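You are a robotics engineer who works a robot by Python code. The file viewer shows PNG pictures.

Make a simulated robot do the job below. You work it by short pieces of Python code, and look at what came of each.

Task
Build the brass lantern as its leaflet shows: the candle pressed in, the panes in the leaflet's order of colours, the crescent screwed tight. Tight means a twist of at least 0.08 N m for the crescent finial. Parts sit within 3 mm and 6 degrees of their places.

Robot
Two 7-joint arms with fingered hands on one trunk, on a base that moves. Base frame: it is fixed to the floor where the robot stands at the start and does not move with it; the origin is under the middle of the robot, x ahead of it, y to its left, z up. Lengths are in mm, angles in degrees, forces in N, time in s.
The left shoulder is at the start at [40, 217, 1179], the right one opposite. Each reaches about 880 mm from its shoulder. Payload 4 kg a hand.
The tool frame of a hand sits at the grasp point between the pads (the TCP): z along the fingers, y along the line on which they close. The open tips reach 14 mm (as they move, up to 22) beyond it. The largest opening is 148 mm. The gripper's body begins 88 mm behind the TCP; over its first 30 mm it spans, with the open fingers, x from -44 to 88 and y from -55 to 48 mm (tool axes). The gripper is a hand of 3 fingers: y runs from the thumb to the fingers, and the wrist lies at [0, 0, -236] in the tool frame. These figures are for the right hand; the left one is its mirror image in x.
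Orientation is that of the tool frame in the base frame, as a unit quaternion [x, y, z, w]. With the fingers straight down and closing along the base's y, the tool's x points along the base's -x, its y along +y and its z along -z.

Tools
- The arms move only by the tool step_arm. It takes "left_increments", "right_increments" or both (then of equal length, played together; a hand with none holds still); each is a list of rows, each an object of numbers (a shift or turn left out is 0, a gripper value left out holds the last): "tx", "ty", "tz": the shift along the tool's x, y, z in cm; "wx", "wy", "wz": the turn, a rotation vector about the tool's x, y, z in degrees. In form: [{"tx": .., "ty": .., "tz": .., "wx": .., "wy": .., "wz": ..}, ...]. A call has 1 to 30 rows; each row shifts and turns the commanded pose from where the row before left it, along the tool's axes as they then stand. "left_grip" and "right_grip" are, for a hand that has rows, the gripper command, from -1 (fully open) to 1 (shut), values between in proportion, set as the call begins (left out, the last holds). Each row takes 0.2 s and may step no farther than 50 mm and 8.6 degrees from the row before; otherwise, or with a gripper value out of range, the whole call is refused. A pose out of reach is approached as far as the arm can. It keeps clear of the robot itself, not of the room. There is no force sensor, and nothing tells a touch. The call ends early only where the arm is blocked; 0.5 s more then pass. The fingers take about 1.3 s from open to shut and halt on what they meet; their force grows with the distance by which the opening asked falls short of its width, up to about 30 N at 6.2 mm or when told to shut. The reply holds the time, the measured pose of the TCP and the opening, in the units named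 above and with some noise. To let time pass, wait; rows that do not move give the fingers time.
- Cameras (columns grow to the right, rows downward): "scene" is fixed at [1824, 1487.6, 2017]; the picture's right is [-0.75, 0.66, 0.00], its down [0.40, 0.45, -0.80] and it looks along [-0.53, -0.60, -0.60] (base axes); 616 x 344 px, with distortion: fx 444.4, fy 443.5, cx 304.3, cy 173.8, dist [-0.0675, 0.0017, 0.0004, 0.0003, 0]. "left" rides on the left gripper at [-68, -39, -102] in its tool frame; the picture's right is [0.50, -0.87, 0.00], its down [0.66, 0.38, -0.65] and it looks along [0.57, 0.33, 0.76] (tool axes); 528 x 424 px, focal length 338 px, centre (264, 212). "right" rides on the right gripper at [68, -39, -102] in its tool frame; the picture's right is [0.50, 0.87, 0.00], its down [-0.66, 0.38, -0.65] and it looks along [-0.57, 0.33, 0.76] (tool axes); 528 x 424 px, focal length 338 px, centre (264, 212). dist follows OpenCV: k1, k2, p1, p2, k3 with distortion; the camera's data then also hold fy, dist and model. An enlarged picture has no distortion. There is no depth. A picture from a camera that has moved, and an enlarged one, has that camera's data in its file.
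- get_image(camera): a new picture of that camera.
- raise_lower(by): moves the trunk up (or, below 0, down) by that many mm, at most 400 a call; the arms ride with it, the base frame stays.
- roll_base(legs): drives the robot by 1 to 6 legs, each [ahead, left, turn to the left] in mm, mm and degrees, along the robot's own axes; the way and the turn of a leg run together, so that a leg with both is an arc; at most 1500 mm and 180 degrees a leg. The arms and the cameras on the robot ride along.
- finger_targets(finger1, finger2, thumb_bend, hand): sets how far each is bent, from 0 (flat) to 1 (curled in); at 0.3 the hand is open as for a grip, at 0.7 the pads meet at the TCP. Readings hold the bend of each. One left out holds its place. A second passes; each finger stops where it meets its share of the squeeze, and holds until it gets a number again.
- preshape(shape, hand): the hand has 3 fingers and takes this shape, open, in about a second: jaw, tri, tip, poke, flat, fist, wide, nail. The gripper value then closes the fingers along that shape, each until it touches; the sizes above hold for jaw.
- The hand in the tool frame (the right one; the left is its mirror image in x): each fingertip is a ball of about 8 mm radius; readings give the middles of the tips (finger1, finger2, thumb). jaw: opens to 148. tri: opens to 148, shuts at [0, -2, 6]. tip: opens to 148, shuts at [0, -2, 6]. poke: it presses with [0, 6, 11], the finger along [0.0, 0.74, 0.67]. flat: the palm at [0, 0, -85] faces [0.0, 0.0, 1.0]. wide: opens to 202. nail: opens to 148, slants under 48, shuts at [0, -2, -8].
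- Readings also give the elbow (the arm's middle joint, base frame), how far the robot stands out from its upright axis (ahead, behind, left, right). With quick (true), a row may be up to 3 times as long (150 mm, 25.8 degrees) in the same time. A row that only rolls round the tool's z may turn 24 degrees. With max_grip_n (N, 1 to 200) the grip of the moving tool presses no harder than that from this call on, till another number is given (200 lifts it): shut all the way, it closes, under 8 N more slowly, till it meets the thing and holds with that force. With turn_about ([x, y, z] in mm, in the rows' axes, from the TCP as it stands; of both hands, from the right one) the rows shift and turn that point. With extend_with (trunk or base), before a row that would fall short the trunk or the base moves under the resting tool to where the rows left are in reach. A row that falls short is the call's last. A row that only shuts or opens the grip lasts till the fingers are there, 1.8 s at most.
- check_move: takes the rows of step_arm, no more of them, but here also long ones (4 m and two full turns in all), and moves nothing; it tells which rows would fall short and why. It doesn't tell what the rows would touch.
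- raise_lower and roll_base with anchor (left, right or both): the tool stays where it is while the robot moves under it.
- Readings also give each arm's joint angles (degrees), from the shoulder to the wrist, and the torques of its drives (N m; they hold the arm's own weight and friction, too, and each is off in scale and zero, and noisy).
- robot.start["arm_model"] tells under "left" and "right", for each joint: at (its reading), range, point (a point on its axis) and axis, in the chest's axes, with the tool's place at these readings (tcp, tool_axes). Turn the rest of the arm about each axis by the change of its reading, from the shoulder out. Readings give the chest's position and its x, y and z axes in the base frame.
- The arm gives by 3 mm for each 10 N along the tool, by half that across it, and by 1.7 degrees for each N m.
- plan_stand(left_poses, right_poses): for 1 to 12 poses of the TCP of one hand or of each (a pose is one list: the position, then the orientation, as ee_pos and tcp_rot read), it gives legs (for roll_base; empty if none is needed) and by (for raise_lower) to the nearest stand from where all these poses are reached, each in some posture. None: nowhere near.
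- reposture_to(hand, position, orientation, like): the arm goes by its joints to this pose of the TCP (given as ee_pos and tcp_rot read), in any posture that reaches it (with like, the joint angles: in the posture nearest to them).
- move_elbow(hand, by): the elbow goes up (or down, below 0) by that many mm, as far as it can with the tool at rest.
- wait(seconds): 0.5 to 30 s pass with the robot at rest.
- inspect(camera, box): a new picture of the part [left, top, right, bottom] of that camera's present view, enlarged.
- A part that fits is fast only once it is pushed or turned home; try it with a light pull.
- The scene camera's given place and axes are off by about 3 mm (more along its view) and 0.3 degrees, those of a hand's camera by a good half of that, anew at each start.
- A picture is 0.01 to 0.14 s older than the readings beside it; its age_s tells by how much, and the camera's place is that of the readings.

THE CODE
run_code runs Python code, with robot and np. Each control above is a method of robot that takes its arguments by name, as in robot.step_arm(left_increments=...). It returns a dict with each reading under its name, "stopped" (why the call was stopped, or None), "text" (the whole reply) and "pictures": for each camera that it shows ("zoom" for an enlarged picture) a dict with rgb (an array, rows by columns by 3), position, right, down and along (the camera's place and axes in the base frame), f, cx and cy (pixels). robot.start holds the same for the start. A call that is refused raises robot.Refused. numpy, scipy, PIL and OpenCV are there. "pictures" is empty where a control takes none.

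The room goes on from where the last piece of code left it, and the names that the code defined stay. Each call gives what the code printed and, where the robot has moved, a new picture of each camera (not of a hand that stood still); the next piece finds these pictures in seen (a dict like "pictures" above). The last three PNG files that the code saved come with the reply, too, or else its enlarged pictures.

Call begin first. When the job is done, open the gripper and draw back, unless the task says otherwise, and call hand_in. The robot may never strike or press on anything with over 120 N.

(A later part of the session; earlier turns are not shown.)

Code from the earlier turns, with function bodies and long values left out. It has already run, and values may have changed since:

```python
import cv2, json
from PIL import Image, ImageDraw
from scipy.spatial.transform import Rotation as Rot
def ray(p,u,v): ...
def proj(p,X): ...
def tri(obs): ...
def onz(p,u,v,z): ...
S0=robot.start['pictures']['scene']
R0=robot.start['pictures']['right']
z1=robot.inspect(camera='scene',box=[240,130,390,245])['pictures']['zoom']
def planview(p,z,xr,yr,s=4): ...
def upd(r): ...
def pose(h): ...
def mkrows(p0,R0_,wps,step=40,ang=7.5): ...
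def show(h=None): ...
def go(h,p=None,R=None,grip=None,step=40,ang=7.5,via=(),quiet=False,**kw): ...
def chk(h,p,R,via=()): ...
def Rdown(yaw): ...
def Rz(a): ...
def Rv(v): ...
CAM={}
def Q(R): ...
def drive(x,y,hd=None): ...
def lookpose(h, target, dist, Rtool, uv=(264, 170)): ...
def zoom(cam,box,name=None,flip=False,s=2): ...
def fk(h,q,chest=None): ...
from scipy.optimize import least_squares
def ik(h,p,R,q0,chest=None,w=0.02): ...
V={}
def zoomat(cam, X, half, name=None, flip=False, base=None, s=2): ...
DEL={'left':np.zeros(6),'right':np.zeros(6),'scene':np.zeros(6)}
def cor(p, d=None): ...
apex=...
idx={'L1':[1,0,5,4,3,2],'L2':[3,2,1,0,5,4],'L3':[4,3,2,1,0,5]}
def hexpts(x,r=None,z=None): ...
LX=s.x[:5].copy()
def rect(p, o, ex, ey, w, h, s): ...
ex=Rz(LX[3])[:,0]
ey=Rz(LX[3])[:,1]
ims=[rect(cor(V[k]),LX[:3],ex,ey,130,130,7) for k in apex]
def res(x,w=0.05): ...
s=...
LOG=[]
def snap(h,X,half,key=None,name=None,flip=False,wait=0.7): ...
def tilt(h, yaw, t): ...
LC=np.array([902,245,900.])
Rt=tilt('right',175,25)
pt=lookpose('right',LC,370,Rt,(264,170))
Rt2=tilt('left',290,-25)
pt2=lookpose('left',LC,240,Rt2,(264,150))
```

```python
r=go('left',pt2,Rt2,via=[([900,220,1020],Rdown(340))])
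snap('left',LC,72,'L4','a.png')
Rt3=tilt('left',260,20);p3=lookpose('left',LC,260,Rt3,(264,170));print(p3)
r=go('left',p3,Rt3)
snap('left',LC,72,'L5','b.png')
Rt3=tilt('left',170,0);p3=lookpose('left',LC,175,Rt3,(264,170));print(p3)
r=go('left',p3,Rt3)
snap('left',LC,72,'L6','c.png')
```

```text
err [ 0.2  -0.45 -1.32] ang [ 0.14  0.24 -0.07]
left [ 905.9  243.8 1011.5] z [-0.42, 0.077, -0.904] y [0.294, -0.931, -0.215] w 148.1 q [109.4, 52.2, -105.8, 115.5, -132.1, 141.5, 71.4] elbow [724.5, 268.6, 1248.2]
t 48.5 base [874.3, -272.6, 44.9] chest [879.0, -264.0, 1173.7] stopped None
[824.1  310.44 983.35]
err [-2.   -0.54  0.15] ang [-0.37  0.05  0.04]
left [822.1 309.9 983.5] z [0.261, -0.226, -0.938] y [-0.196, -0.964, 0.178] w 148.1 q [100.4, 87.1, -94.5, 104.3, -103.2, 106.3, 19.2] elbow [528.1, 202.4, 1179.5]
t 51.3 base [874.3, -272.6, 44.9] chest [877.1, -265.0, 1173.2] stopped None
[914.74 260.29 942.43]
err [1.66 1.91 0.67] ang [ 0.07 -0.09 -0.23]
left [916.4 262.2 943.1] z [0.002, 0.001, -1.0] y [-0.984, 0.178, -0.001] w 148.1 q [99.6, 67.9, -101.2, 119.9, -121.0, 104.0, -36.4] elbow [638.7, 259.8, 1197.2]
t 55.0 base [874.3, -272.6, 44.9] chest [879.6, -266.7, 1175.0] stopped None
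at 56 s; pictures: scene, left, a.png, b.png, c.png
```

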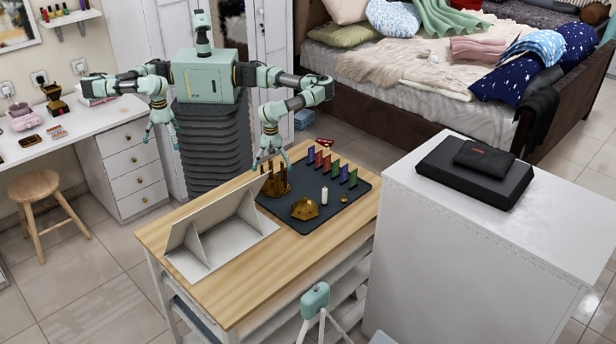

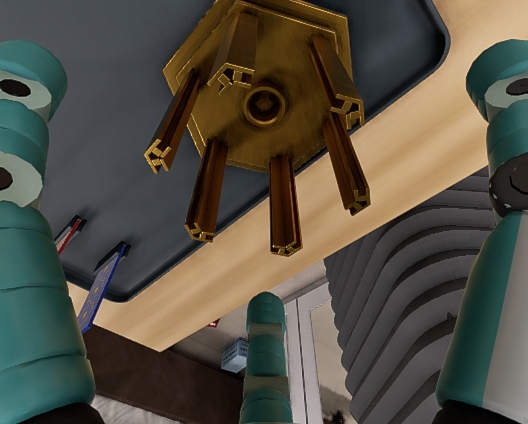

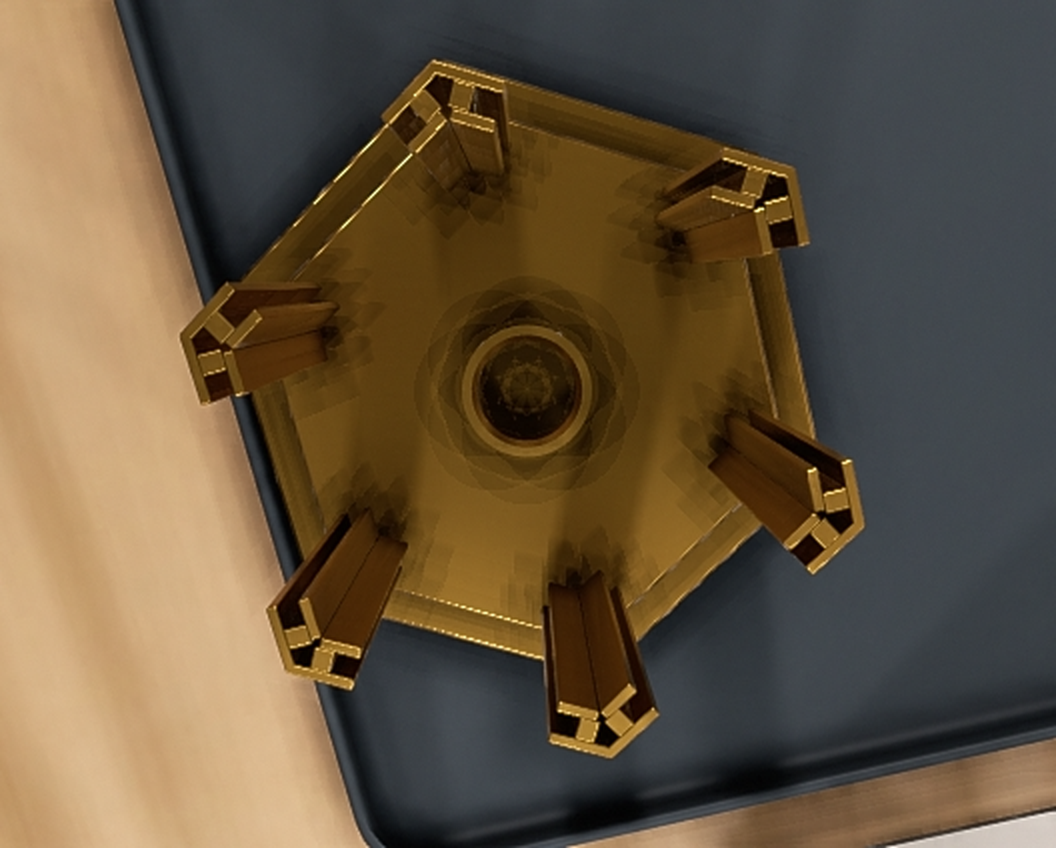

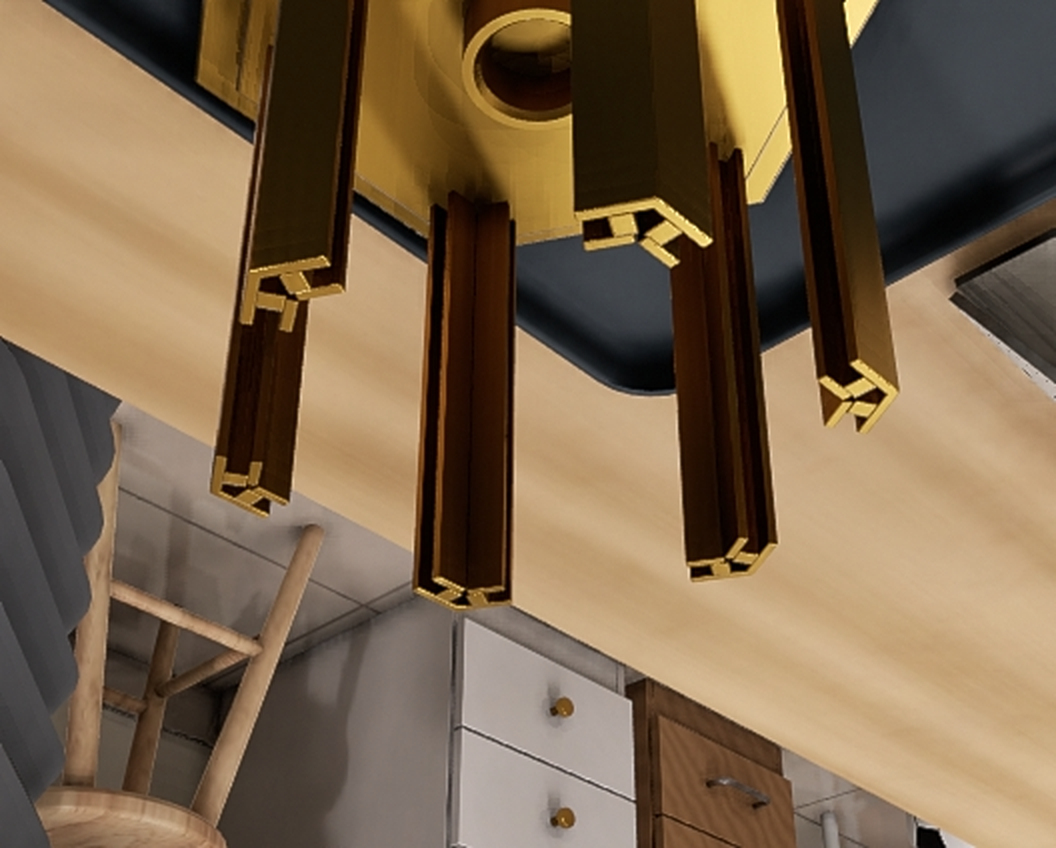

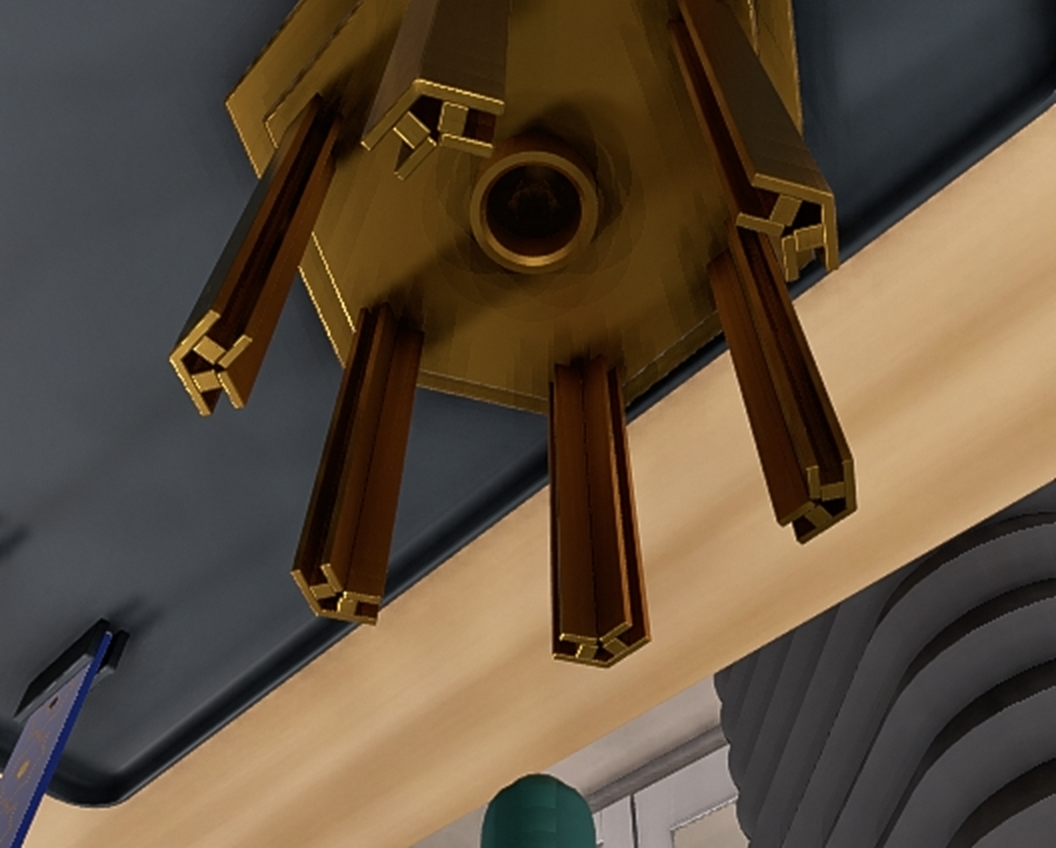

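```python
from scipy.ndimage import map_coordinates, gaussian_filter
def post_edges(vo=53.1,vg1=51.3,vg0=46.9,vi=45.1,ul=18.0,ub=22.9,ub2=26.0):
    # edge samples (pos, outward normal from the bright top) of one post, in a frame with the corner on +x
    E=[]
    def seg(a,b,n,k):
        for t in np.linspace(0.12,0.88,k):E.append((np.array(a)*(1-t)+np.array(b)*t,np.array(n,float)))
    t30=np.tan(np.radians(30))
    seg((ul,vo),(vo*t30,vo),(0,1),12);seg((ul,vg1),(ub,vg1),(0,-1),5);seg((ul,vg0),(ub,vg0),(0,1),5)
    seg((ul,vi),(vi*t30,vi),(0,-1),8);seg((ub,vg0),(ub,vg1),(-1,0),4);seg((ub2,vg0+1),(ub2,vg1),(1,0),3)
    seg((ul,vg1),(ul,vo),(-1,0),2);seg((ul,vi),(ul,vg0),(-1,0),2);seg((ub2,vg1),(vg1*t30,vg1),(0,-1),3)
    P=[];N=[]
    for sgn in (1,-1):
        a=np.radians(30*sgn);vv=np.array([np.cos(a),np.sin(a)]);uu=sgn*np.array([np.sin(a),-np.cos(a)])
        for p,n in E:P.append(p[0]*uu+p[1]*vv);N.append(n[0]*uu+n[1]*vv)
    return np.array(P),np.array(N)
def lum(p):
    if 'lum' not in p:
        a=p['rgb'].astype(float);p['lum']=gaussian_filter(np.sqrt(a[...,1]*0.7+a[...,0]*0.3+5),0.5)
    return p['lum']
def samp(p,g,X):
    uv=proj(p,X);return map_coordinates(g,[uv[...,1]-0.5,uv[...,0]-0.5],order=1,mode='nearest')
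def match_post(p,x,i,rng=3.0,geo={},eps=0.45):
    g=lum(p);pc=cor(p);P,N=post_edges(**geo);R=Rz(x[3]+60*i)
    P3=np.c_[P,np.zeros(len(P))]@R.T+x[:3];N3=np.c_[N,np.zeros(len(N))]@R.T
    best=np.zeros(3)
    for r_,st in [(rng,0.3),(0.4,0.05)]:
        a=np.arange(-r_,r_+1e-6,st);A,B=np.meshgrid(a,a);D=np.stack([A.ravel(),B.ravel(),0*A.ravel()],1)+best
        X=P3[None]+D[:,None]
        sc=np.tanh((samp(pc,g,X-eps*N3)-samp(pc,g,X+eps*N3))/4).mean(1)
        best=D[sc.argmax()]
    ref=R@np.array([56.5,0,0])+x[:3]+best
    return proj(pc,ref),sc.max(),best
def fitall(keys,x0,geo={},free=('left','right'),rng=3.0,verbose=True):
    obs=[]
    for k in keys:
        for i in range(6):
            uv,sc,b=match_post(V[k],x0,i,rng,geo)
            if sc>0.25 and 0<uv[0]<V[k]['rgb'].shape[1] and 0<uv[1]<V[k]['rgb'].shape[0]:obs.append((k,i,uv,sc))
    def res(x):
        P=hexpts(x[:5]);D=dict(DEL);o=[]
        for j,h in enumerate(free):D[h]=x[5+6*j:11+6*j];o+=[0.1*D[h][:3]/1.5,0.1*D[h][3:]/0.15]
        cs={k:cor(V[k],D[V[k]['cam']]) for k in keys}
        return np.concatenate([(proj(cs[k],P[i])-uv)*np.linalg.norm(P[i]-cs[k]['position'])/cs[k]['f'] for k,i,uv,sc in obs]+o)
    s=least_squares(res,np.r_[x0[:4],56.5,np.concatenate([DEL[h] for h in free]) if free else []],loss='soft_l1',f_scale=0.2)
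    if verbose:
        print(s.x)
        for k in keys:print(k,np.array([s.fun[2*j:2*j+2] for j,o in enumerate(obs) if o[0]==k]).ravel().round(2),[round(o[3],2) for o in obs if o[0]==k])
    for j,h in enumerate(free):DEL[h]=s.x[5+6*j:11+6*j].copy()
    return s.x[:5].copy()
keys=['L1','L2','L3','L4','L5','L6']
LX=fitall(keys,LX,free=('left',))
LX=fitall(keys,LX,free=('left',),rng=1.5)
```

```text
[902.1  244.53 902.54   4.02  55.21   2.56   0.2    0.83   0.35  -0.9    0.32]
L1 [0.98 0.27 0.84 0.4  0.97 0.35] [np.float64(0.31), np.float64(0.57), np.float64(0.55)]
L2 [ 0.42 -0.15  0.2   0.04 -0.06  0.04  0.35  0.08  0.64 -0.39  0.51 -0.28] [np.float64(0.59), np.float64(0.75), np.float64(0.62), np.float64(0.67), np.float64(0.47), np.float64(0.63)]
L3 [ 0.08 -0.22 -0.06 -0.18 -0.12 -0.25 -0.47 -0.08 -0.72 -0.08 -0.28 -0.24] [np.float64(0.82), np.float64(0.71), np.float64(0.65), np.float64(0.53), np.float64(0.48), np.float64(0.54)]
L4 [ 0.52  0.21  0.55  0.3   0.39 -0.24  0.13 -0.02  0.39 -0.22  0.44  0.21] [np.float64(0.77), np.float64(0.72), np.float64(0.55), np.float64(0.59), np.float64(0.3), np.float64(0.5)]
L5 [-0.49  0.1  -0.7  -0.17 -0.84 -0.12 -0.49  0.04 -0.78  0.12 -0.38  0.31] [np.float64(0.44), np.float64(0.58), np.float64(0.84), np.float64(0.67), np.float64(0.39), np.float64(0.47)]
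L6 [-0.2   0.03 -0.77  0.04 -0.49 -0.01 -0.2   0.45] [np.float64(0.53), np.float64(0.45), np.float64(0.74), np.float64(0.46)]
[902.16 244.47 902.56   4.01  55.23   2.68   0.11   0.77   0.32  -0.94   0.3 ]
L1 [0.77 0.09 1.   0.43 1.06 0.4 ] [np.float64(0.31), np.float64(0.52), np.float64(0.53)]
L2 [ 0.23 -0.05  0.19  0.12 -0.1  -0.12  0.41  0.09  0.7  -0.44  0.4  -0.29] [np.float64(0.55), np.float64(0.71), np.float64(0.61), np.float64(0.62), np.float64(0.44), np.float64(0.59)]
L3 [ 0.05 -0.21 -0.02 -0.26 -0.16 -0.26 -0.47 -0.05 -0.59 -0.04 -0.27 -0.32] [np.float64(0.78), np.float64(0.68), np.float64(0.62), np.float64(0.51), np.float64(0.45), np.float64(0.52)]
L4 [ 0.55  0.26  0.62  0.31  0.41 -0.28  0.17 -0.01  0.63 -0.35  0.6   0.3 ] [np.float64(0.73), np.float64(0.68), np.float64(0.53), np.float64(0.58), np.float64(0.3), np.float64(0.48)]
L5 [-0.47  0.09 -0.64 -0.22 -0.73 -0.07 -0.5   0.08 -0.68  0.08 -0.4   0.26] [np.float64(0.43), np.float64(0.54), np.float64(0.8), np.float64(0.64), np.float64(0.34), np.float64(0.45)]
L6 [-0.16  0.04 -0.38  0.09 -0.44  0.   -0.24  0.34] [np.float64(0.51), np.float64(0.41), np.float64(0.69), np.float64(0.43)]
at 56 s; pictures: none, as the robot has not moved
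```

```python
_cor0=cor
def cor(p,d=None,e=None):
    q=_cor0(p,d)
    if e is None:e=p.get('e')
    if e is not None:
        q['position']=q['position']+e[:3];R=Rv(e[3:])
        for n in ('right','down','along'):q[n]=R@q[n]
    return q
REF=55.2
GEO=dict(vo=51.9,vg1=50.15,vg0=45.85,vi=44.1,ul=17.6,ub=22.4,ub2=25.4)
def match_post(p,x,i,rng=3.0,geo=None,eps=0.45):
    geo=geo or GEO
    g=lum(p);pc=cor(p);P,N=post_edges(**geo);R=Rz(x[3]+60*i)
    P3=np.c_[P,np.zeros(len(P))]@R.T+x[:3];N3=np.c_[N,np.zeros(len(N))]@R.T
    best=np.zeros(3)
    for r_,st in [(rng,0.3),(0.4,0.05)]:
        a=np.arange(-r_,r_+1e-6,st);A,B=np.meshgrid(a,a);D=np.stack([A.ravel(),B.ravel(),0*A.ravel()],1)+best
        X=P3[None]+D[:,None]
        sc=np.tanh((samp(pc,g,X-eps*N3)-samp(pc,g,X+eps*N3))/4).mean(1)
        best=D[sc.argmax()]
    ref=R@np.array([REF,0,0])+x[:3]+best
    return proj(pc,ref),float(sc.max()),best
def fitall(keys,x0,free=('left','right'),rng=3.0,verbose=True):
    obs=[]
    for k in keys:
        for i in range(6):
            uv,sc,b=match_post(V[k],x0,i,rng)
            if sc>0.3 and 0<uv[0]<V[k]['rgb'].shape[1] and 0<uv[1]<V[k]['rgb'].shape[0]:obs.append((k,i,uv,sc))
    n0=5+6*len(free)
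    def res(x):
        P=hexpts(x[:5]);D=dict(DEL);o=[]
        for j,h in enumerate(free):D[h]=x[5+6*j:11+6*j];o+=[0.1*D[h][:3]/1.5,0.1*D[h][3:]/0.2]
        E=x[n0:].reshape(-1,6);o.append((0.1*E/[.6,.6,.6,.1,.1,.1]).ravel())
        cs={k:cor(V[k],D[V[k]['cam']],E[j]) for j,k in enumerate(keys)}
        return np.concatenate([(proj(cs[k],P[i])-uv)*np.linalg.norm(P[i]-cs[k]['position'])/cs[k]['f'] for k,i,uv,sc in obs]+o)
    s=least_squares(res,np.r_[x0[:4],REF,np.concatenate([DEL[h] for h in free]) if free else [],np.zeros(6*len(keys))],loss='soft_l1',f_scale=0.2)
    E=s.x[n0:].reshape(-1,6)
    for j,k in enumerate(keys):V[k]['e']=E[j].copy()
    if verbose:
        print(s.x[:n0])
        for k in keys:print(k,V[k]['e'],np.array([s.fun[2*j:2*j+2] for j,o in enumerate(obs) if o[0]==k]).ravel().round(2),[round(o[3],2) for o in obs if o[0]==k])
    for j,h in enumerate(free):DEL[h]=s.x[5+6*j:11+6*j].copy()
    return s.x[:5].copy()
LX=fitall(keys,LX,free=('left',),verbose=False)
LX=fitall(keys,LX,free=('left',),rng=1.5)
ims=[]
for k in keys:
    for i in range(6):
        R=Rz(LX[3]+60*i-60);o=LX[:3]+R@np.array([27,47,0])
        ims.append(rect(cor(V[k]),o,R[:,0],R[:,1],28,28,30))
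im=Image.fromarray(np.median(ims,0).astype(np.uint8));d=ImageDraw.Draw(im)
for u in range(14,41,2):d.line([((u-13)*30,0),((u-13)*30,12)],fill='white');d.text(((u-13)*30+2,12),str(u),fill='white')
for v in range(34,61,2):d.line([(0,(61-v)*30),(12,(61-v)*30)],fill='white');d.text((14,(61-v)*30-5),str(v),fill='white')
im.save('a.png')
for h,(p,R),cp,cR in LOG:print(R.T@(cp-p),np.degrees(Rot.from_matrix((R.T@cR)@CAM[h][1].T).as_rotvec()))
```

```text
[901.85 244.64 902.5    4.63  55.34  -0.44  -0.8    0.23   0.08  -0.03  -0.06]
L1 [ 0.54 -0.48  0.01  0.   -0.01  0.03] [-0.01 -0.09  0.08  0.11 -0.05 -0.  ] [0.3, 0.55, 0.54]
L2 [ 0.2   0.37 -0.67  0.08 -0.   -0.1 ] [ 0.09 -0.05  0.01  0.04 -0.09  0.03  0.1   0.05 -0.02 -0.15 -0.07  0.04] [0.59, 0.75, 0.62, 0.66, 0.47, 0.62]
L3 [ 0.32  0.23 -0.55 -0.02  0.02  0.03] [ 0.07  0.04 -0.02  0.    0.04 -0.1   0.02  0.13 -0.13  0.02 -0.   -0.11] [0.82, 0.71, 0.65, 0.53, 0.48, 0.54]
L4 [-0.34  0.06  0.72  0.02  0.    0.12] [ 0.1  -0.   -0.04  0.17 -0.06 -0.09 -0.12  0.02  0.06 -0.27  0.06  0.12] [0.79, 0.73, 0.57, 0.58, 0.3, 0.5]
L5 [-0.61 -0.31 -0.19 -0.07  0.06 -0.14] [-0.01  0.   -0.03 -0.07  0.01  0.01  0.14  0.04 -0.29 -0.06  0.08  0.07] [0.44, 0.59, 0.84, 0.67, 0.4, 0.48]
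L6 [-0.14  0.11  0.76 -0.04 -0.01  0.01] [ 0.05  0.04 -0.08  0.05 -0.05 -0.16  0.09  0.05] [0.53, 0.46, 0.75, 0.47]
[ -68.47  -38.42 -102.31] [ 0.05  0.04 -0.09]
[ -66.45  -39.15 -103.35] [ 0.08 -0.01 -0.21]
[ -67.39  -39.54 -100.97] [-0.1   0.03 -0.04]
at 56 s; pictures: a.png
```

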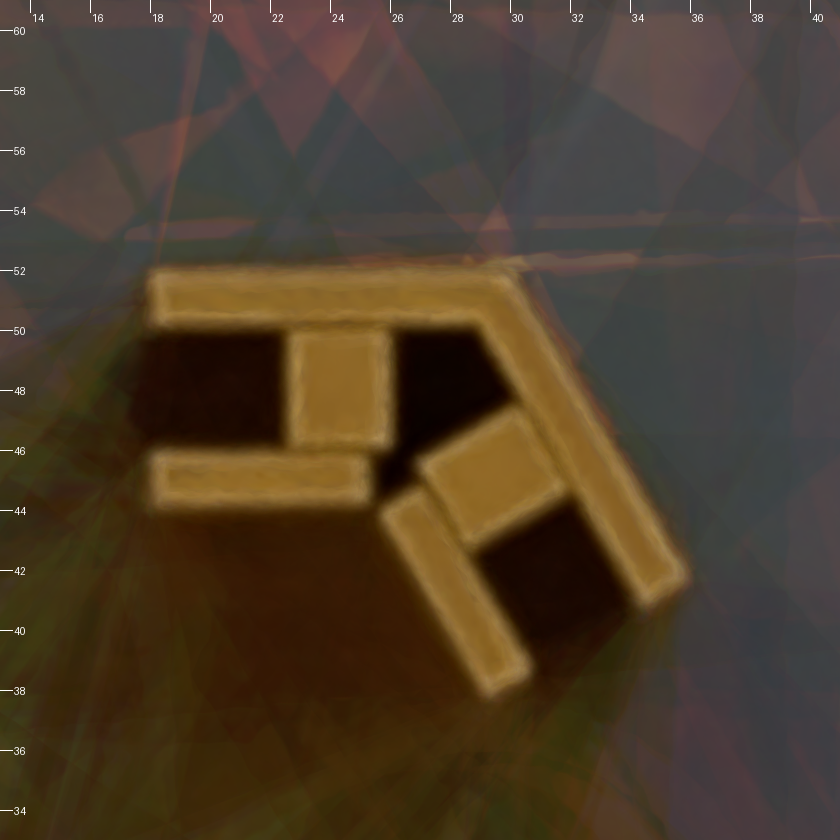

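```python
GEO=dict(vo=52,vg1=50,vg0=46,vi=44,ul=18,ub=22.5,ub2=26);REF=55.4
LX=fitall(keys,LX,free=('left',),rng=1.5)
p0,_=pose('left')
Rt=tilt('left',180,0);p3=lookpose('left',[810,470,830],300,Rt,(264,150));print(p3)
r=go('left',p3,Rt,via=[(p0+[0,0,60],Rdown(170))])
snap('left',[808,467,830],70,'C1','a.png',True)
snap('left',[905,452,820],70,'R1','b.png',True,wait=0)
snap('left',[732,509,800],40,'F1','c.png',True,wait=0)
```

```text
[901.82 244.55 902.48   4.57  55.53  -0.34  -0.95   0.     0.03  -0.09  -0.03]
L1 [ 0.55 -0.24  0.25 -0.07  0.02  0.05] [-0.03 -0.01  0.01 -0.03  0.04 -0.03 -0.01  0.08] [0.41, 0.66, 0.65, 0.37]
L2 [ 0.21  0.41 -0.79  0.07 -0.01 -0.12] [ 0.05 -0.04  0.03  0.03 -0.08  0.03  0.07  0.    0.08 -0.06 -0.16  0.03] [0.66, 0.82, 0.72, 0.74, 0.52, 0.69]
L3 [ 0.26  0.15 -0.62 -0.03  0.02  0.03] [ 0.03 -0.01 -0.01  0.01  0.08 -0.06 -0.02  0.07 -0.08  0.05 -0.01 -0.07] [0.91, 0.8, 0.75, 0.64, 0.6, 0.58]
L4 [-0.22  0.11  0.75  0.01  0.03  0.07] [ 0.02 -0.04 -0.01  0.06  0.04 -0.04 -0.05  0.03 -0.05 -0.06  0.06  0.04] [0.87, 0.8, 0.68, 0.74, 0.38, 0.59]
L5 [-0.61 -0.46 -0.24 -0.03  0.06 -0.13] [ 0.09 -0.02 -0.05 -0.02 -0.03  0.01  0.17  0.04 -0.21 -0.07 -0.    0.06] [0.5, 0.63, 0.91, 0.76, 0.44, 0.56]
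L6 [-0.21  0.03  0.65 -0.03 -0.    0.03] [ 0.05  0.02 -0.08  0.03 -0.02 -0.06  0.05  0.02] [0.66, 0.52, 0.81, 0.59]
[847.34 534.64 985.58]
err [-0.64 -0.84  0.62] ang [ 0.16 -0.    0.  ]
left [846.7 533.8 986.2] z [0.0, 0.003, -1.0] y [-1.0, 0.0, 0.0] w 148.1 q [103.1, 53.2, -109.4, 41.0, -113.4, 109.2, -93.7] elbow [722.9, 273.4, 1218.0]
t 58.3 base [874.3, -272.6, 44.9] chest [878.9, -263.5, 1172.8] stopped None
at 59 s; pictures: scene, left, a.png, b.png, c.png
```

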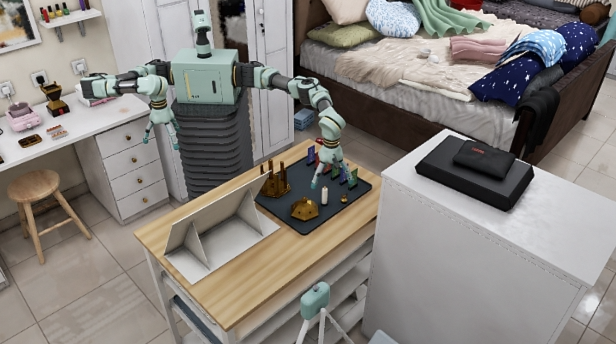

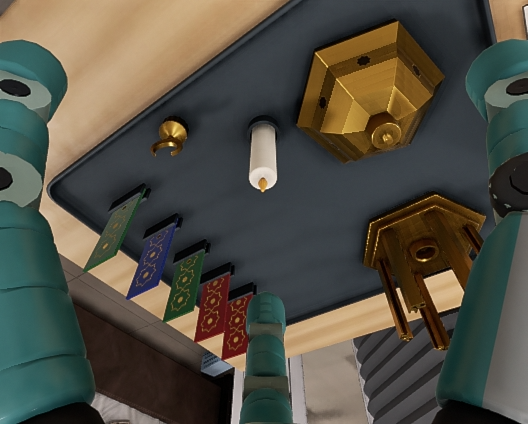

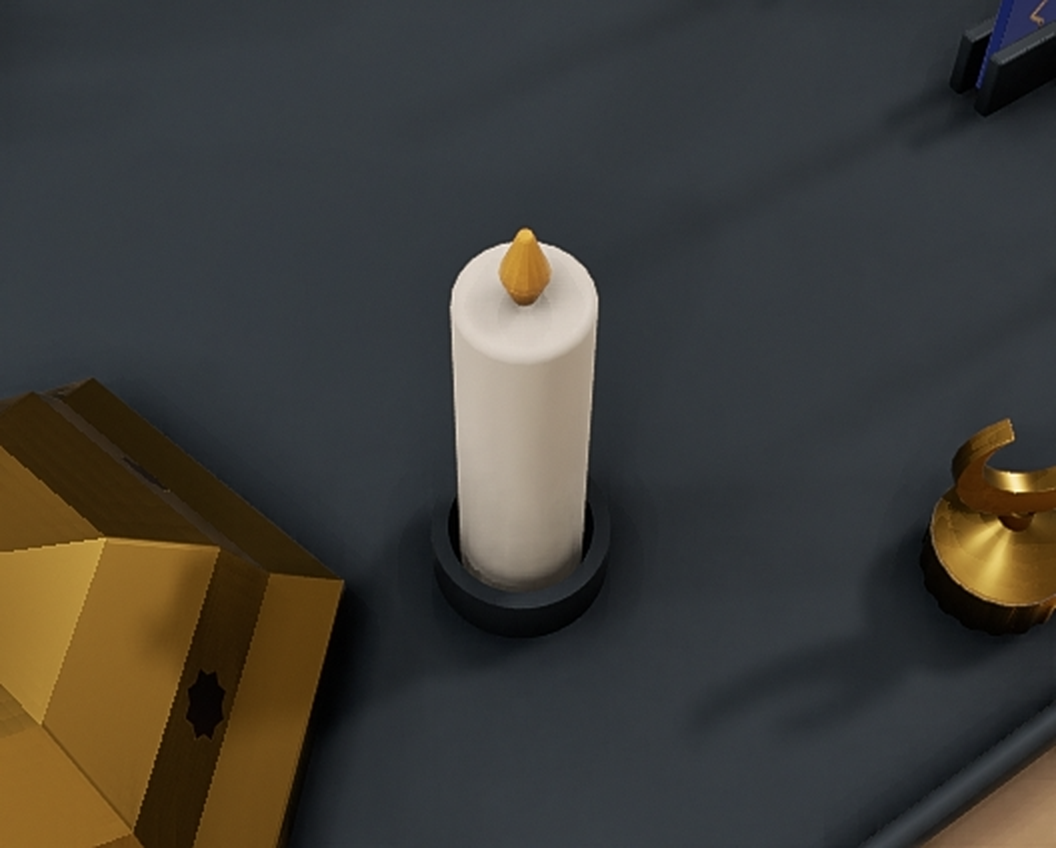

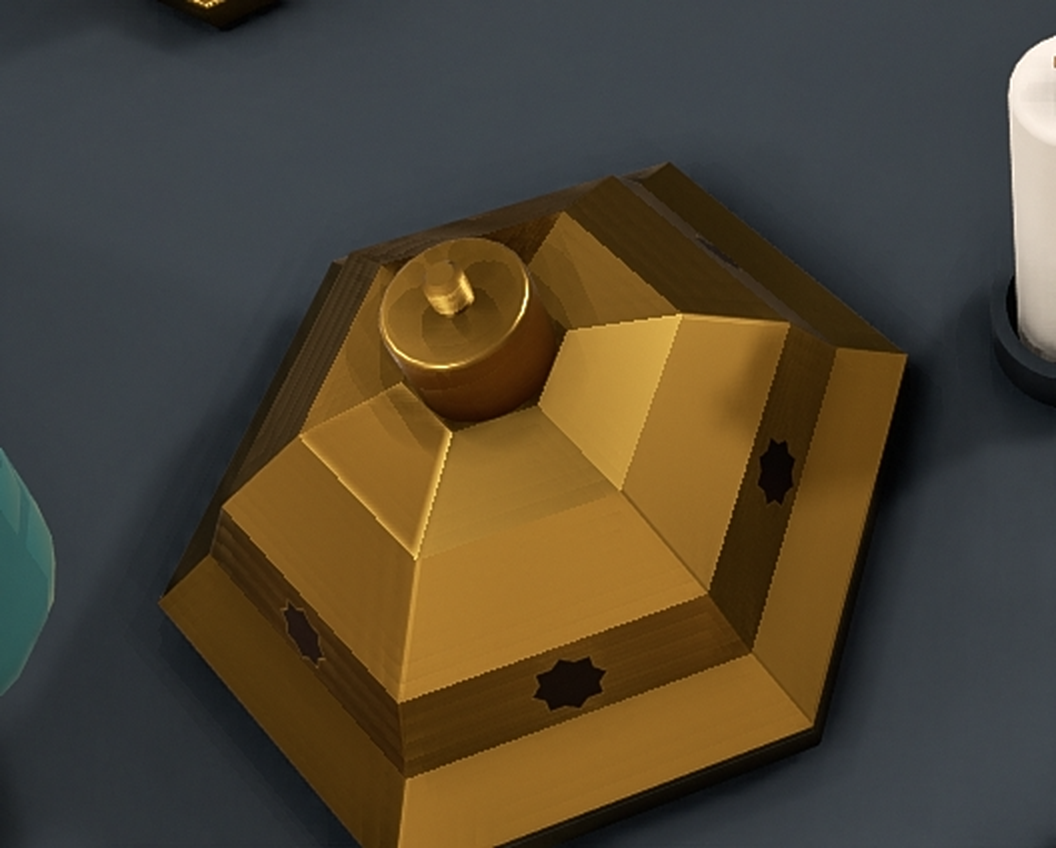

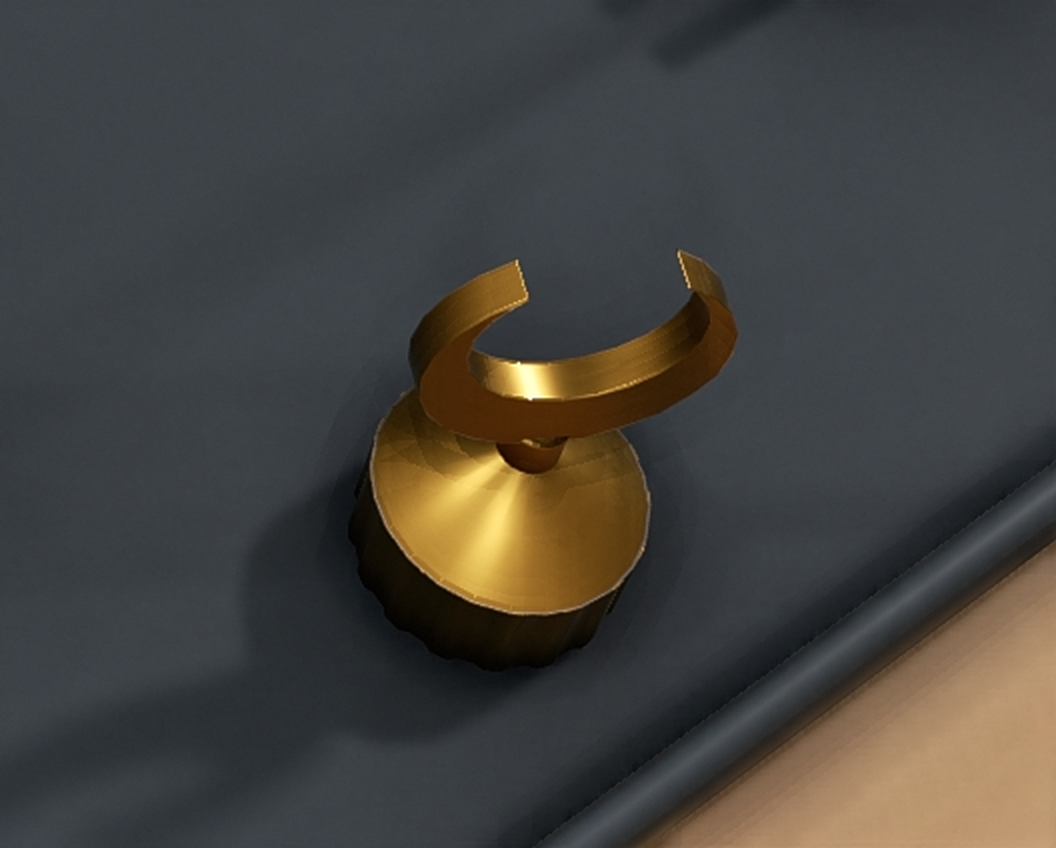

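```python
Rt=tilt('left',290,10);p3=lookpose('left',[810,470,830],310,Rt,(264,150));print(p3)
r=go('left',p3,Rt)
snap('left',[808,467,830],70,'C2','a.png',True)
snap('left',[905,452,820],80,'R2','b.png',True,wait=0)
snap('left',[732,509,800],40,'F2','c.png',True,wait=0)
```

```text
[704.62 488.65 977.86]
err [-1.22  0.55  0.04] ang [-0.27  0.06  0.21]
left [703.4 489.2 977.9] z [0.17, -0.034, -0.985] y [0.338, -0.937, 0.091] w 148.1 q [102.8, 79.4, -98.4, 60.4, -117.1, 112.3, 9.9] elbow [569.1, 228.5, 1190.0]
t 62.5 base [874.3, -272.6, 44.9] chest [877.3, -264.9, 1172.5] stopped None
at 63 s; pictures: scene, left, a.png, b.png, c.png
```

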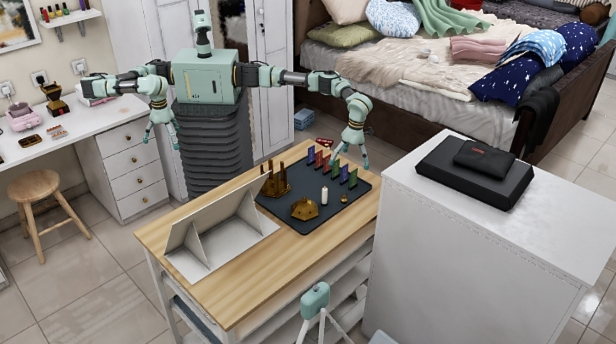

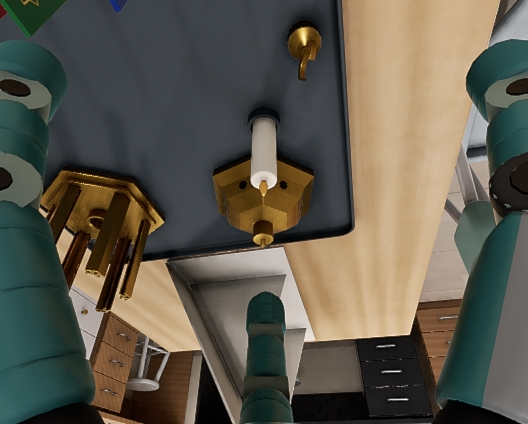

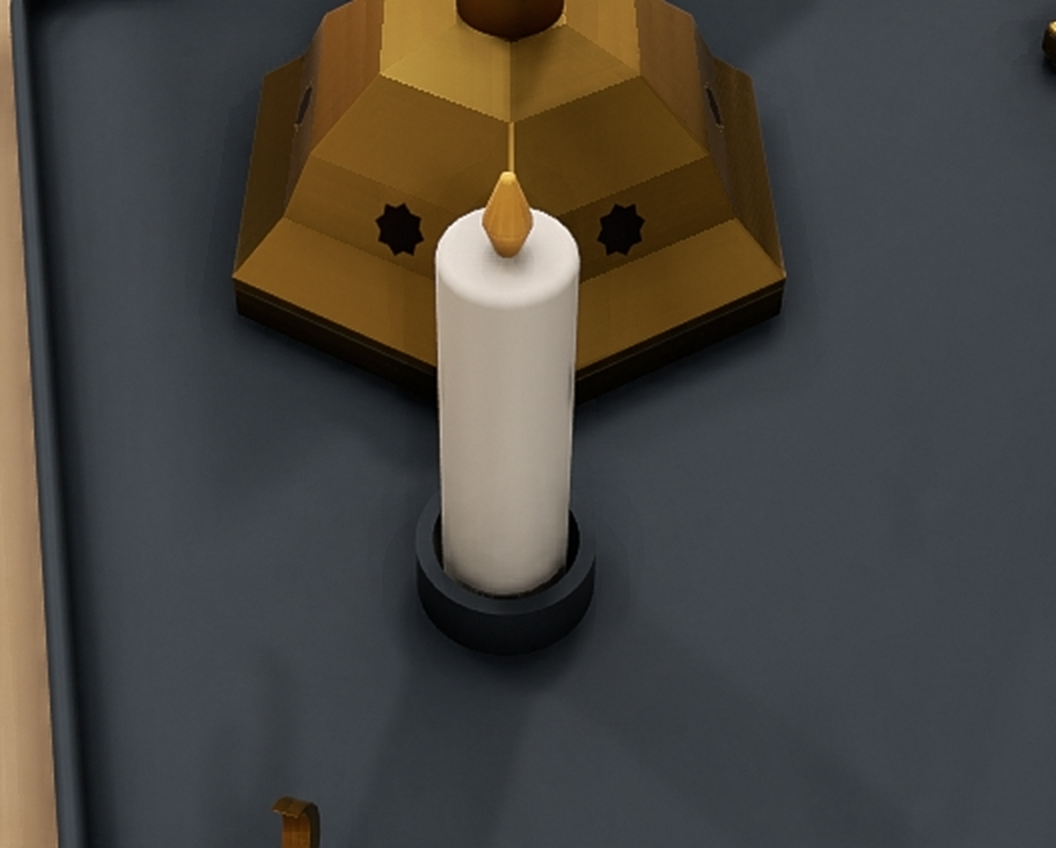

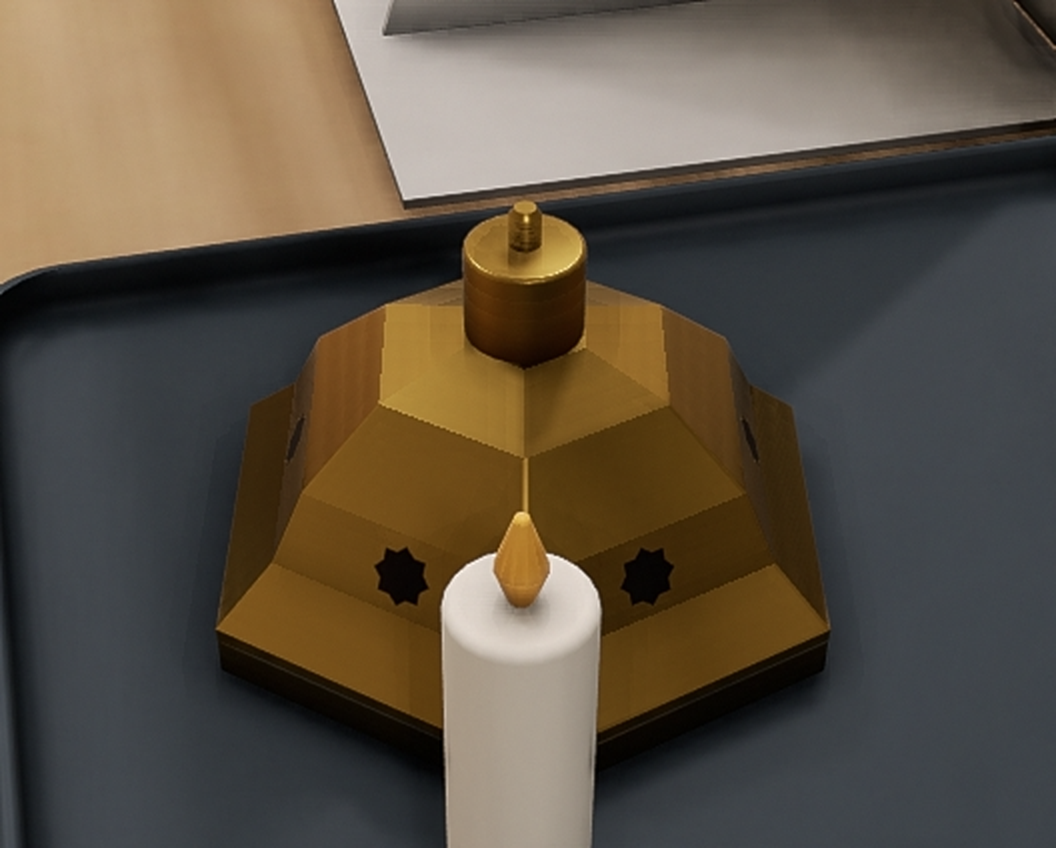

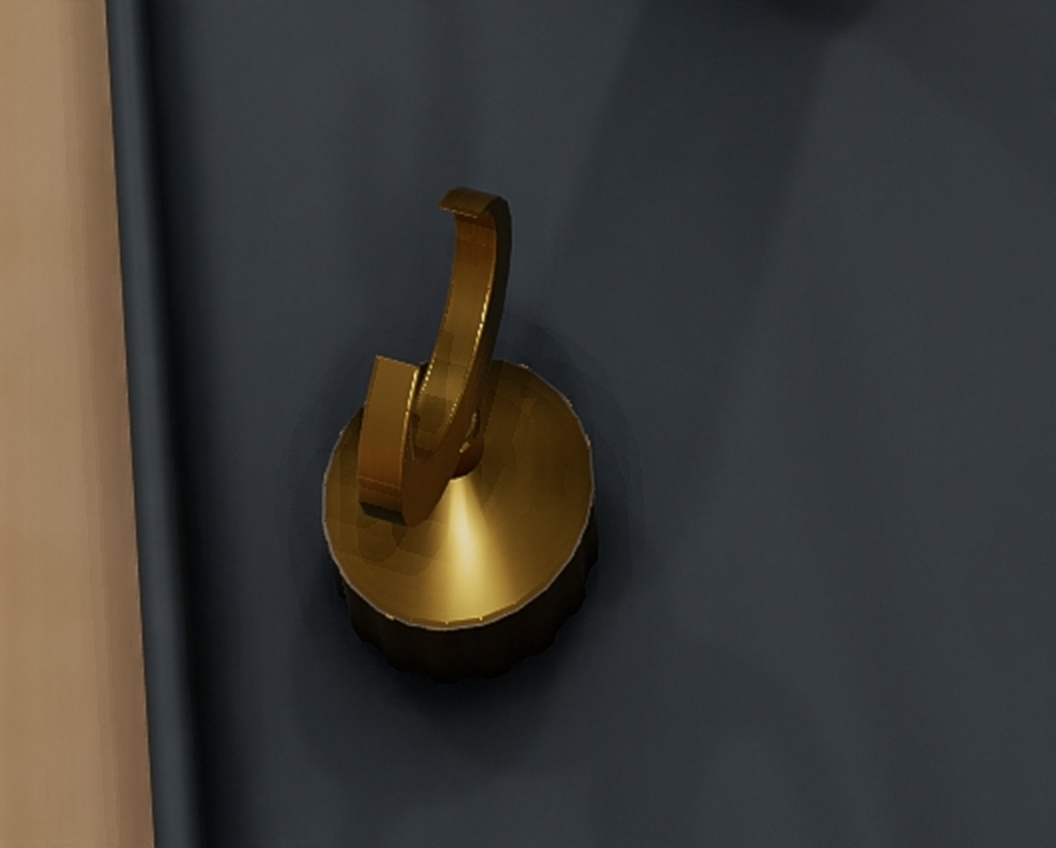

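```python
def F(k,U,Vv):  # point read in a flipped 2x picture
    return (cor(V[k]),528-U/2,424-Vv/2)
def N(k,U,Vv):
    return (cor(V[k]),U/2,Vv/2)
def fitcircle(obs,x0,fix={}):
    def f(x):
        x=x.copy()
        for i,v in fix.items():x[i]=v
        return np.array([np.linalg.norm(onz(p,u,v,x[2])[:2]-x[:2])-x[3] for p,u,v in obs])
    s=least_squares(f,x0);x=s.x
    for i,v in fix.items():x[i]=v
    return x,np.abs(s.fun).max()
print('flame tip',tri([F('C1',526,231),F('C2',508,175)]))
print('candle top',tri([F('C1',525,302),F('C2',508,258)]))
print('ring top',fitcircle([F('C1',432,535),F('C1',610,535),F('C1',521,609),F('C1',460,588),F('C1',583,587),F('C2',416,545),F('C2',595,548),F('C2',505,614),F('C2',440,592),F('C2',570,594)],[808,466,790,15]))
print('ring bot',tri([F('C1',521,565),F('C2',505,585)]))
print('stud top',tri([F('R1',444,276),F('R2',525,209)]))
print('neck top',fitcircle([F('R1',379,315),F('R1',531,290),F('R1',447,369),F('R1',465,237),F('R2',463,245),F('R2',586,245),F('R2',524,283)],[908,455,860,12]))
print('roof corner',tri([F('R1',907,353),F('R2',522,768)]),tri([F('R1',814,725),F('R2',217,630)]),tri([F('R1',668,162),F('R2',830,630)]))
print('roof bottom',tri([F('R1',820,743),F('R2',222,668)]))
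print('horn',tri([F('F1',517,260),F('F2',478,217)]),tri([F('F1',527,297),F('F2',439,207)]),tri([F('F1',680,250),F('F2',417,365)]),tri([F('F1',692,290),F('F2',378,356)]))
print('foot top',fitcircle([F('F1',371,465),F('F1',650,510),F('F1',535,615),F('F1',420,572),F('F1',615,590),F('F1',400,398),F('F2',323,505),F('F2',594,480),F('F2',450,630),F('F2',540,592),F('F2',360,600),F('F2',526,366)],[732,509,795,14]))
print('foot bot',fitcircle([F('F1',349,530),F('F1',497,671),F('F1',400,628),F('F1',580,650),F('F2',440,681),F('F2',598,550),F('F2',358,640),F('F2',555,642)],[732,509,780,14]))
for k in ['C1','C2']:print(np.linalg.norm(V[k]['position']-[808,467,865])/V[k]['f']/2)
print('socket',fitcircle([N('L4',462,392),N('L4',594,392),N('L4',528,324),N('L4',528,458),N('L2',447,350),N('L2',574,350),N('L2',511,290),N('L2',511,411),N('L3',469,334),N('L3',598,334),N('L3',533,272),N('L3',533,396),N('L5',462,68),N('L5',535,129),N('L5',530,10)],[902,245,815,14]))
print('socket in',fitcircle([N('L4',474,392),N('L4',582,392),N('L4',528,336),N('L4',528,446),N('L2',457,350),N('L2',564,350),N('L2',511,302),N('L2',511,400),N('L3',480,334),N('L3',587,334),N('L3',533,283),N('L3',533,385)],[902,245,815,14]))
print('floor corner',tri([N('L1',612,68),N('L6',263,119)]),tri([N('L1',323,150),N('L2',718,124)]))
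print('base corner',tri([N('L1',289,103),N('L2',756,81)]))
```

```text
flame tip (array([808.88, 469.39, 883.73]), array([0.39, 0.39]))
candle top (array([809.01, 469.35, 866.43]), array([0.28, 0.28]))
ring top (array([809.29, 469.21, 796.79,  15.84]), np.float64(0.49392020925260915))
ring bot (array([809.47, 469.38, 782.76]), array([0.2, 0.2]))
stud top (array([904.95, 451.98, 867.19]), array([0.02, 0.02]))
neck top (array([905.25, 451.71, 859.11,  10.93]), np.float64(0.3164324225766446))
roof corner (array([841.  , 462.78, 796.23]), array([0.84, 0.84])) (array([882.64, 512.68, 796.35]), array([0.33, 0.33])) (array([864.14, 401.27, 795.95]), array([0.51, 0.51]))
roof bottom (array([882.76, 512.62, 786.2 ]), array([0.35, 0.35]))
horn (array([741.47, 509.39, 835.19]), array([0.4, 0.4])) (array([743.06, 512.68, 835.14]), array([0.45, 0.45])) (array([728.82, 515.68, 835.45]), array([0.39, 0.39])) (array([730.37, 518.98, 835.03]), array([0.32, 0.32]))
foot top (array([736.01, 514.16, 796.81,  12.96]), np.float64(0.6964447344307061))
foot bot (array([735.9 , 514.24, 785.79,  13.15]), np.float64(0.59785052561047))
0.15113570072774746
0.15397247735454242
socket (array([901.89, 244.77, 812.26,  15.07]), np.float64(0.4094754140385124))
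socket in (array([901.95, 244.83, 811.71,  12.45]), np.float64(0.43030162149117324))
floor corner (array([923.59, 321.51, 930.36]), array([10.93, 10.93])) (array([864.53, 297.61, 798.97]), array([0.54, 0.54]))
base corner (array([858.77, 306.99, 793.61]), array([0.49, 0.49]))
at 63 s; pictures: none, as the robot has not moved
```

```python
RV=[]
for j,(yaw,t,dist) in enumerate([(175,25,330),(150,0,260),(110,15,300)]):
    Rt=tilt('right',yaw,t);pt=lookpose('right',LC,dist,Rt,(264,170));print(pt);chk('right',pt,Rt)
    RV.append((pt,Rt))
print('leaflet corner',tri([(z1,178,121),(cor(V['L3']['full']) if 'full' in V['L3'] else z1,178,121)]) if False else '')
print('leaf corner',tri([(S0,271,170),(R0,430,302)]) if False else '')
r=go('right',*RV[0]);snap('right',LC,75,'Q1','a.png',True)
r=go('right',*RV[1]);snap('right',LC,75,'Q2','b.png',True)
r=go('right',*RV[2]);snap('right',LC,75,'Q3','c.png',True)
keys=['L1','L2','L3','L4','L5','L6','Q1','Q2','Q3']
LX=fitall(keys,LX,rng=4,verbose=False)
LX=fitall(keys,LX,rng=1.5)
```

```text
[ 972.62   94.66 1012.45]
every row is in reach
right fingertips at the last pose, as now bent (base frame): [[924.0, 33.0, 990.0], [941.0, 163.0, 1042.0], [1053.0, 93.0, 990.0]]
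[ 902.63  180.8  1013.85]
right hand would fall short: row 4 (row 4: joint 2 at its end (1 is at the shoulder); short by 63.0 mm and 0.0 degrees; no clear posture reaches the last pose from here; it does with the base 0.0 mm ahead and 100.0 to the left; it does with the tool turned by [15.0, 26.0, 0.0] degrees about the base axes; with extend_with the robot looks for a place from which the rows are in reach)
right fingertips at the last pose, as now bent (base frame): [[833.0, 139.0, 1008.0], [903.0, 262.0, 1008.0], [975.0, 139.0, 1008.0]]
[ 824.31  151.56 1019.77]
right hand would fall short: row 4, 5 (row 4: joint 2, 7 at its end (1 is at the shoulder); short by 34.0 mm and 3.0 degrees; no clear posture reaches the last pose from here; it does with the base 0.0 mm ahead and 200.0 to the left; with extend_with the robot looks for a place from which the rows are in reach)
right fingertips at the last pose, as now bent (base frame): [[746.0, 167.0, 1004.0], [877.0, 212.0, 1036.0], [855.0, 76.0, 1004.0]]
leaflet corner 
leaf corner 
err [ 1.58  0.54 -0.75] ang [0.05 0.06 0.15]
right [ 974.2   95.2 1011.7] z [-0.18, 0.384, -0.906] y [-0.976, 0.043, 0.212] w 147.5 q [92.0, -4.0, -81.0, 116.0, -133.5, 97.2, 141.2] elbow [1273.7, -101.2, 1189.9]
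t 66.0 base [874.3, -272.6, 44.9] chest [876.4, -262.9, 1173.5] stopped None
err [ 21.77 -27.2    2.25] ang [7.92 1.66 7.84]
right [ 924.4  153.6 1016.1] z [-0.038, 0.135, -0.99] y [-0.925, 0.371, 0.086] w 147.5 q [100.6, -23.1, -84.8, 81.7, -119.3, 104.4, 139.8] elbow [1161.3, -49.4, 1233.0]
t 68.0 base [874.3, -272.6, 44.9] chest [876.9, -263.0, 1172.7] stopped None
err [99.19  2.44 -3.47] ang [-6.03  3.31 46.09]
right [ 923.5  154.  1016.3] z [-0.039, 0.144, -0.989] y [-0.911, 0.401, 0.094] w 147.5 q [102.7, -23.0, -87.2, 82.2, -115.4, 100.1, 144.1] elbow [1161.7, -50.2, 1249.5]
t 69.2 base [874.3, -272.6, 44.9] chest [875.7, -263.8, 1174.3] stopped None
[901.76 244.58 902.03   4.54  55.4   -0.29  -1.27   0.83   0.04  -0.1   -0.01  -1.19   0.54  -0.9   -0.04  -0.08  -0.08]
L1 [ 0.5  -0.3   0.23 -0.06  0.02  0.05] [-0.02 -0.03  0.01 -0.01  0.05 -0.01 -0.03  0.06] [0.41, 0.66, 0.65, 0.37]
L2 [ 0.18  0.45 -0.76  0.07  0.   -0.13] [ 0.05 -0.04  0.01  0.03 -0.05 -0.    0.06  0.04  0.08 -0.06 -0.19  0.03] [0.66, 0.82, 0.72, 0.74, 0.52, 0.69]
L3 [ 0.21  0.17 -0.68 -0.02  0.02  0.04] [ 0.04  0.   -0.01  0.01  0.08 -0.05 -0.02  0.05 -0.08  0.07 -0.   -0.1 ] [0.91, 0.8, 0.75, 0.64, 0.6, 0.58]
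L4 [-0.14  0.1   0.58  0.02  0.02  0.06] [-0.03 -0.02 -0.01  0.03  0.05 -0.04 -0.06  0.02 -0.03 -0.05  0.08  0.05] [0.87, 0.8, 0.68, 0.74, 0.38, 0.59]
L5 [-0.72 -0.45 -0.34 -0.03  0.06 -0.12] [ 0.06 -0.02 -0.03 -0.02 -0.06 -0.    0.19  0.04 -0.18 -0.08  0.    0.07] [0.5, 0.62, 0.9, 0.76, 0.44, 0.56]
L6 [-0.22  0.05  0.73 -0.02  0.    0.03] [ 0.05  0.01 -0.07  0.04 -0.03 -0.06  0.05  0.02] [0.66, 0.52, 0.8, 0.59]
Q1 [-0.19  0.1  -0.09  0.02 -0.   -0.01] [ 0.05  0.01 -0.01 -0.   -0.04  0.02  0.   -0.02  0.   -0.02 -0.01  0.  ] [0.42, 0.35, 0.41, 0.55, 0.38, 0.38]
Q2 [ 0.48  0.36  0.62  0.06  0.04 -0.07] [-0.03 -0.02  0.01 -0.05  0.02  0.02  0.01  0.04 -0.    0.01 -0.03 -0.  ] [0.64, 0.49, 0.51, 0.46, 0.36, 0.5]
Q3 [-0.13 -0.52 -0.27 -0.07 -0.05  0.08] [ 0.01  0.04 -0.05  0.    0.06 -0.02 -0.03 -0.02  0.02 -0.03  0.01  0.01] [0.63, 0.49, 0.53, 0.46, 0.4, 0.5]
at 70 s; pictures: scene, right, a.png, b.png, c.png
```

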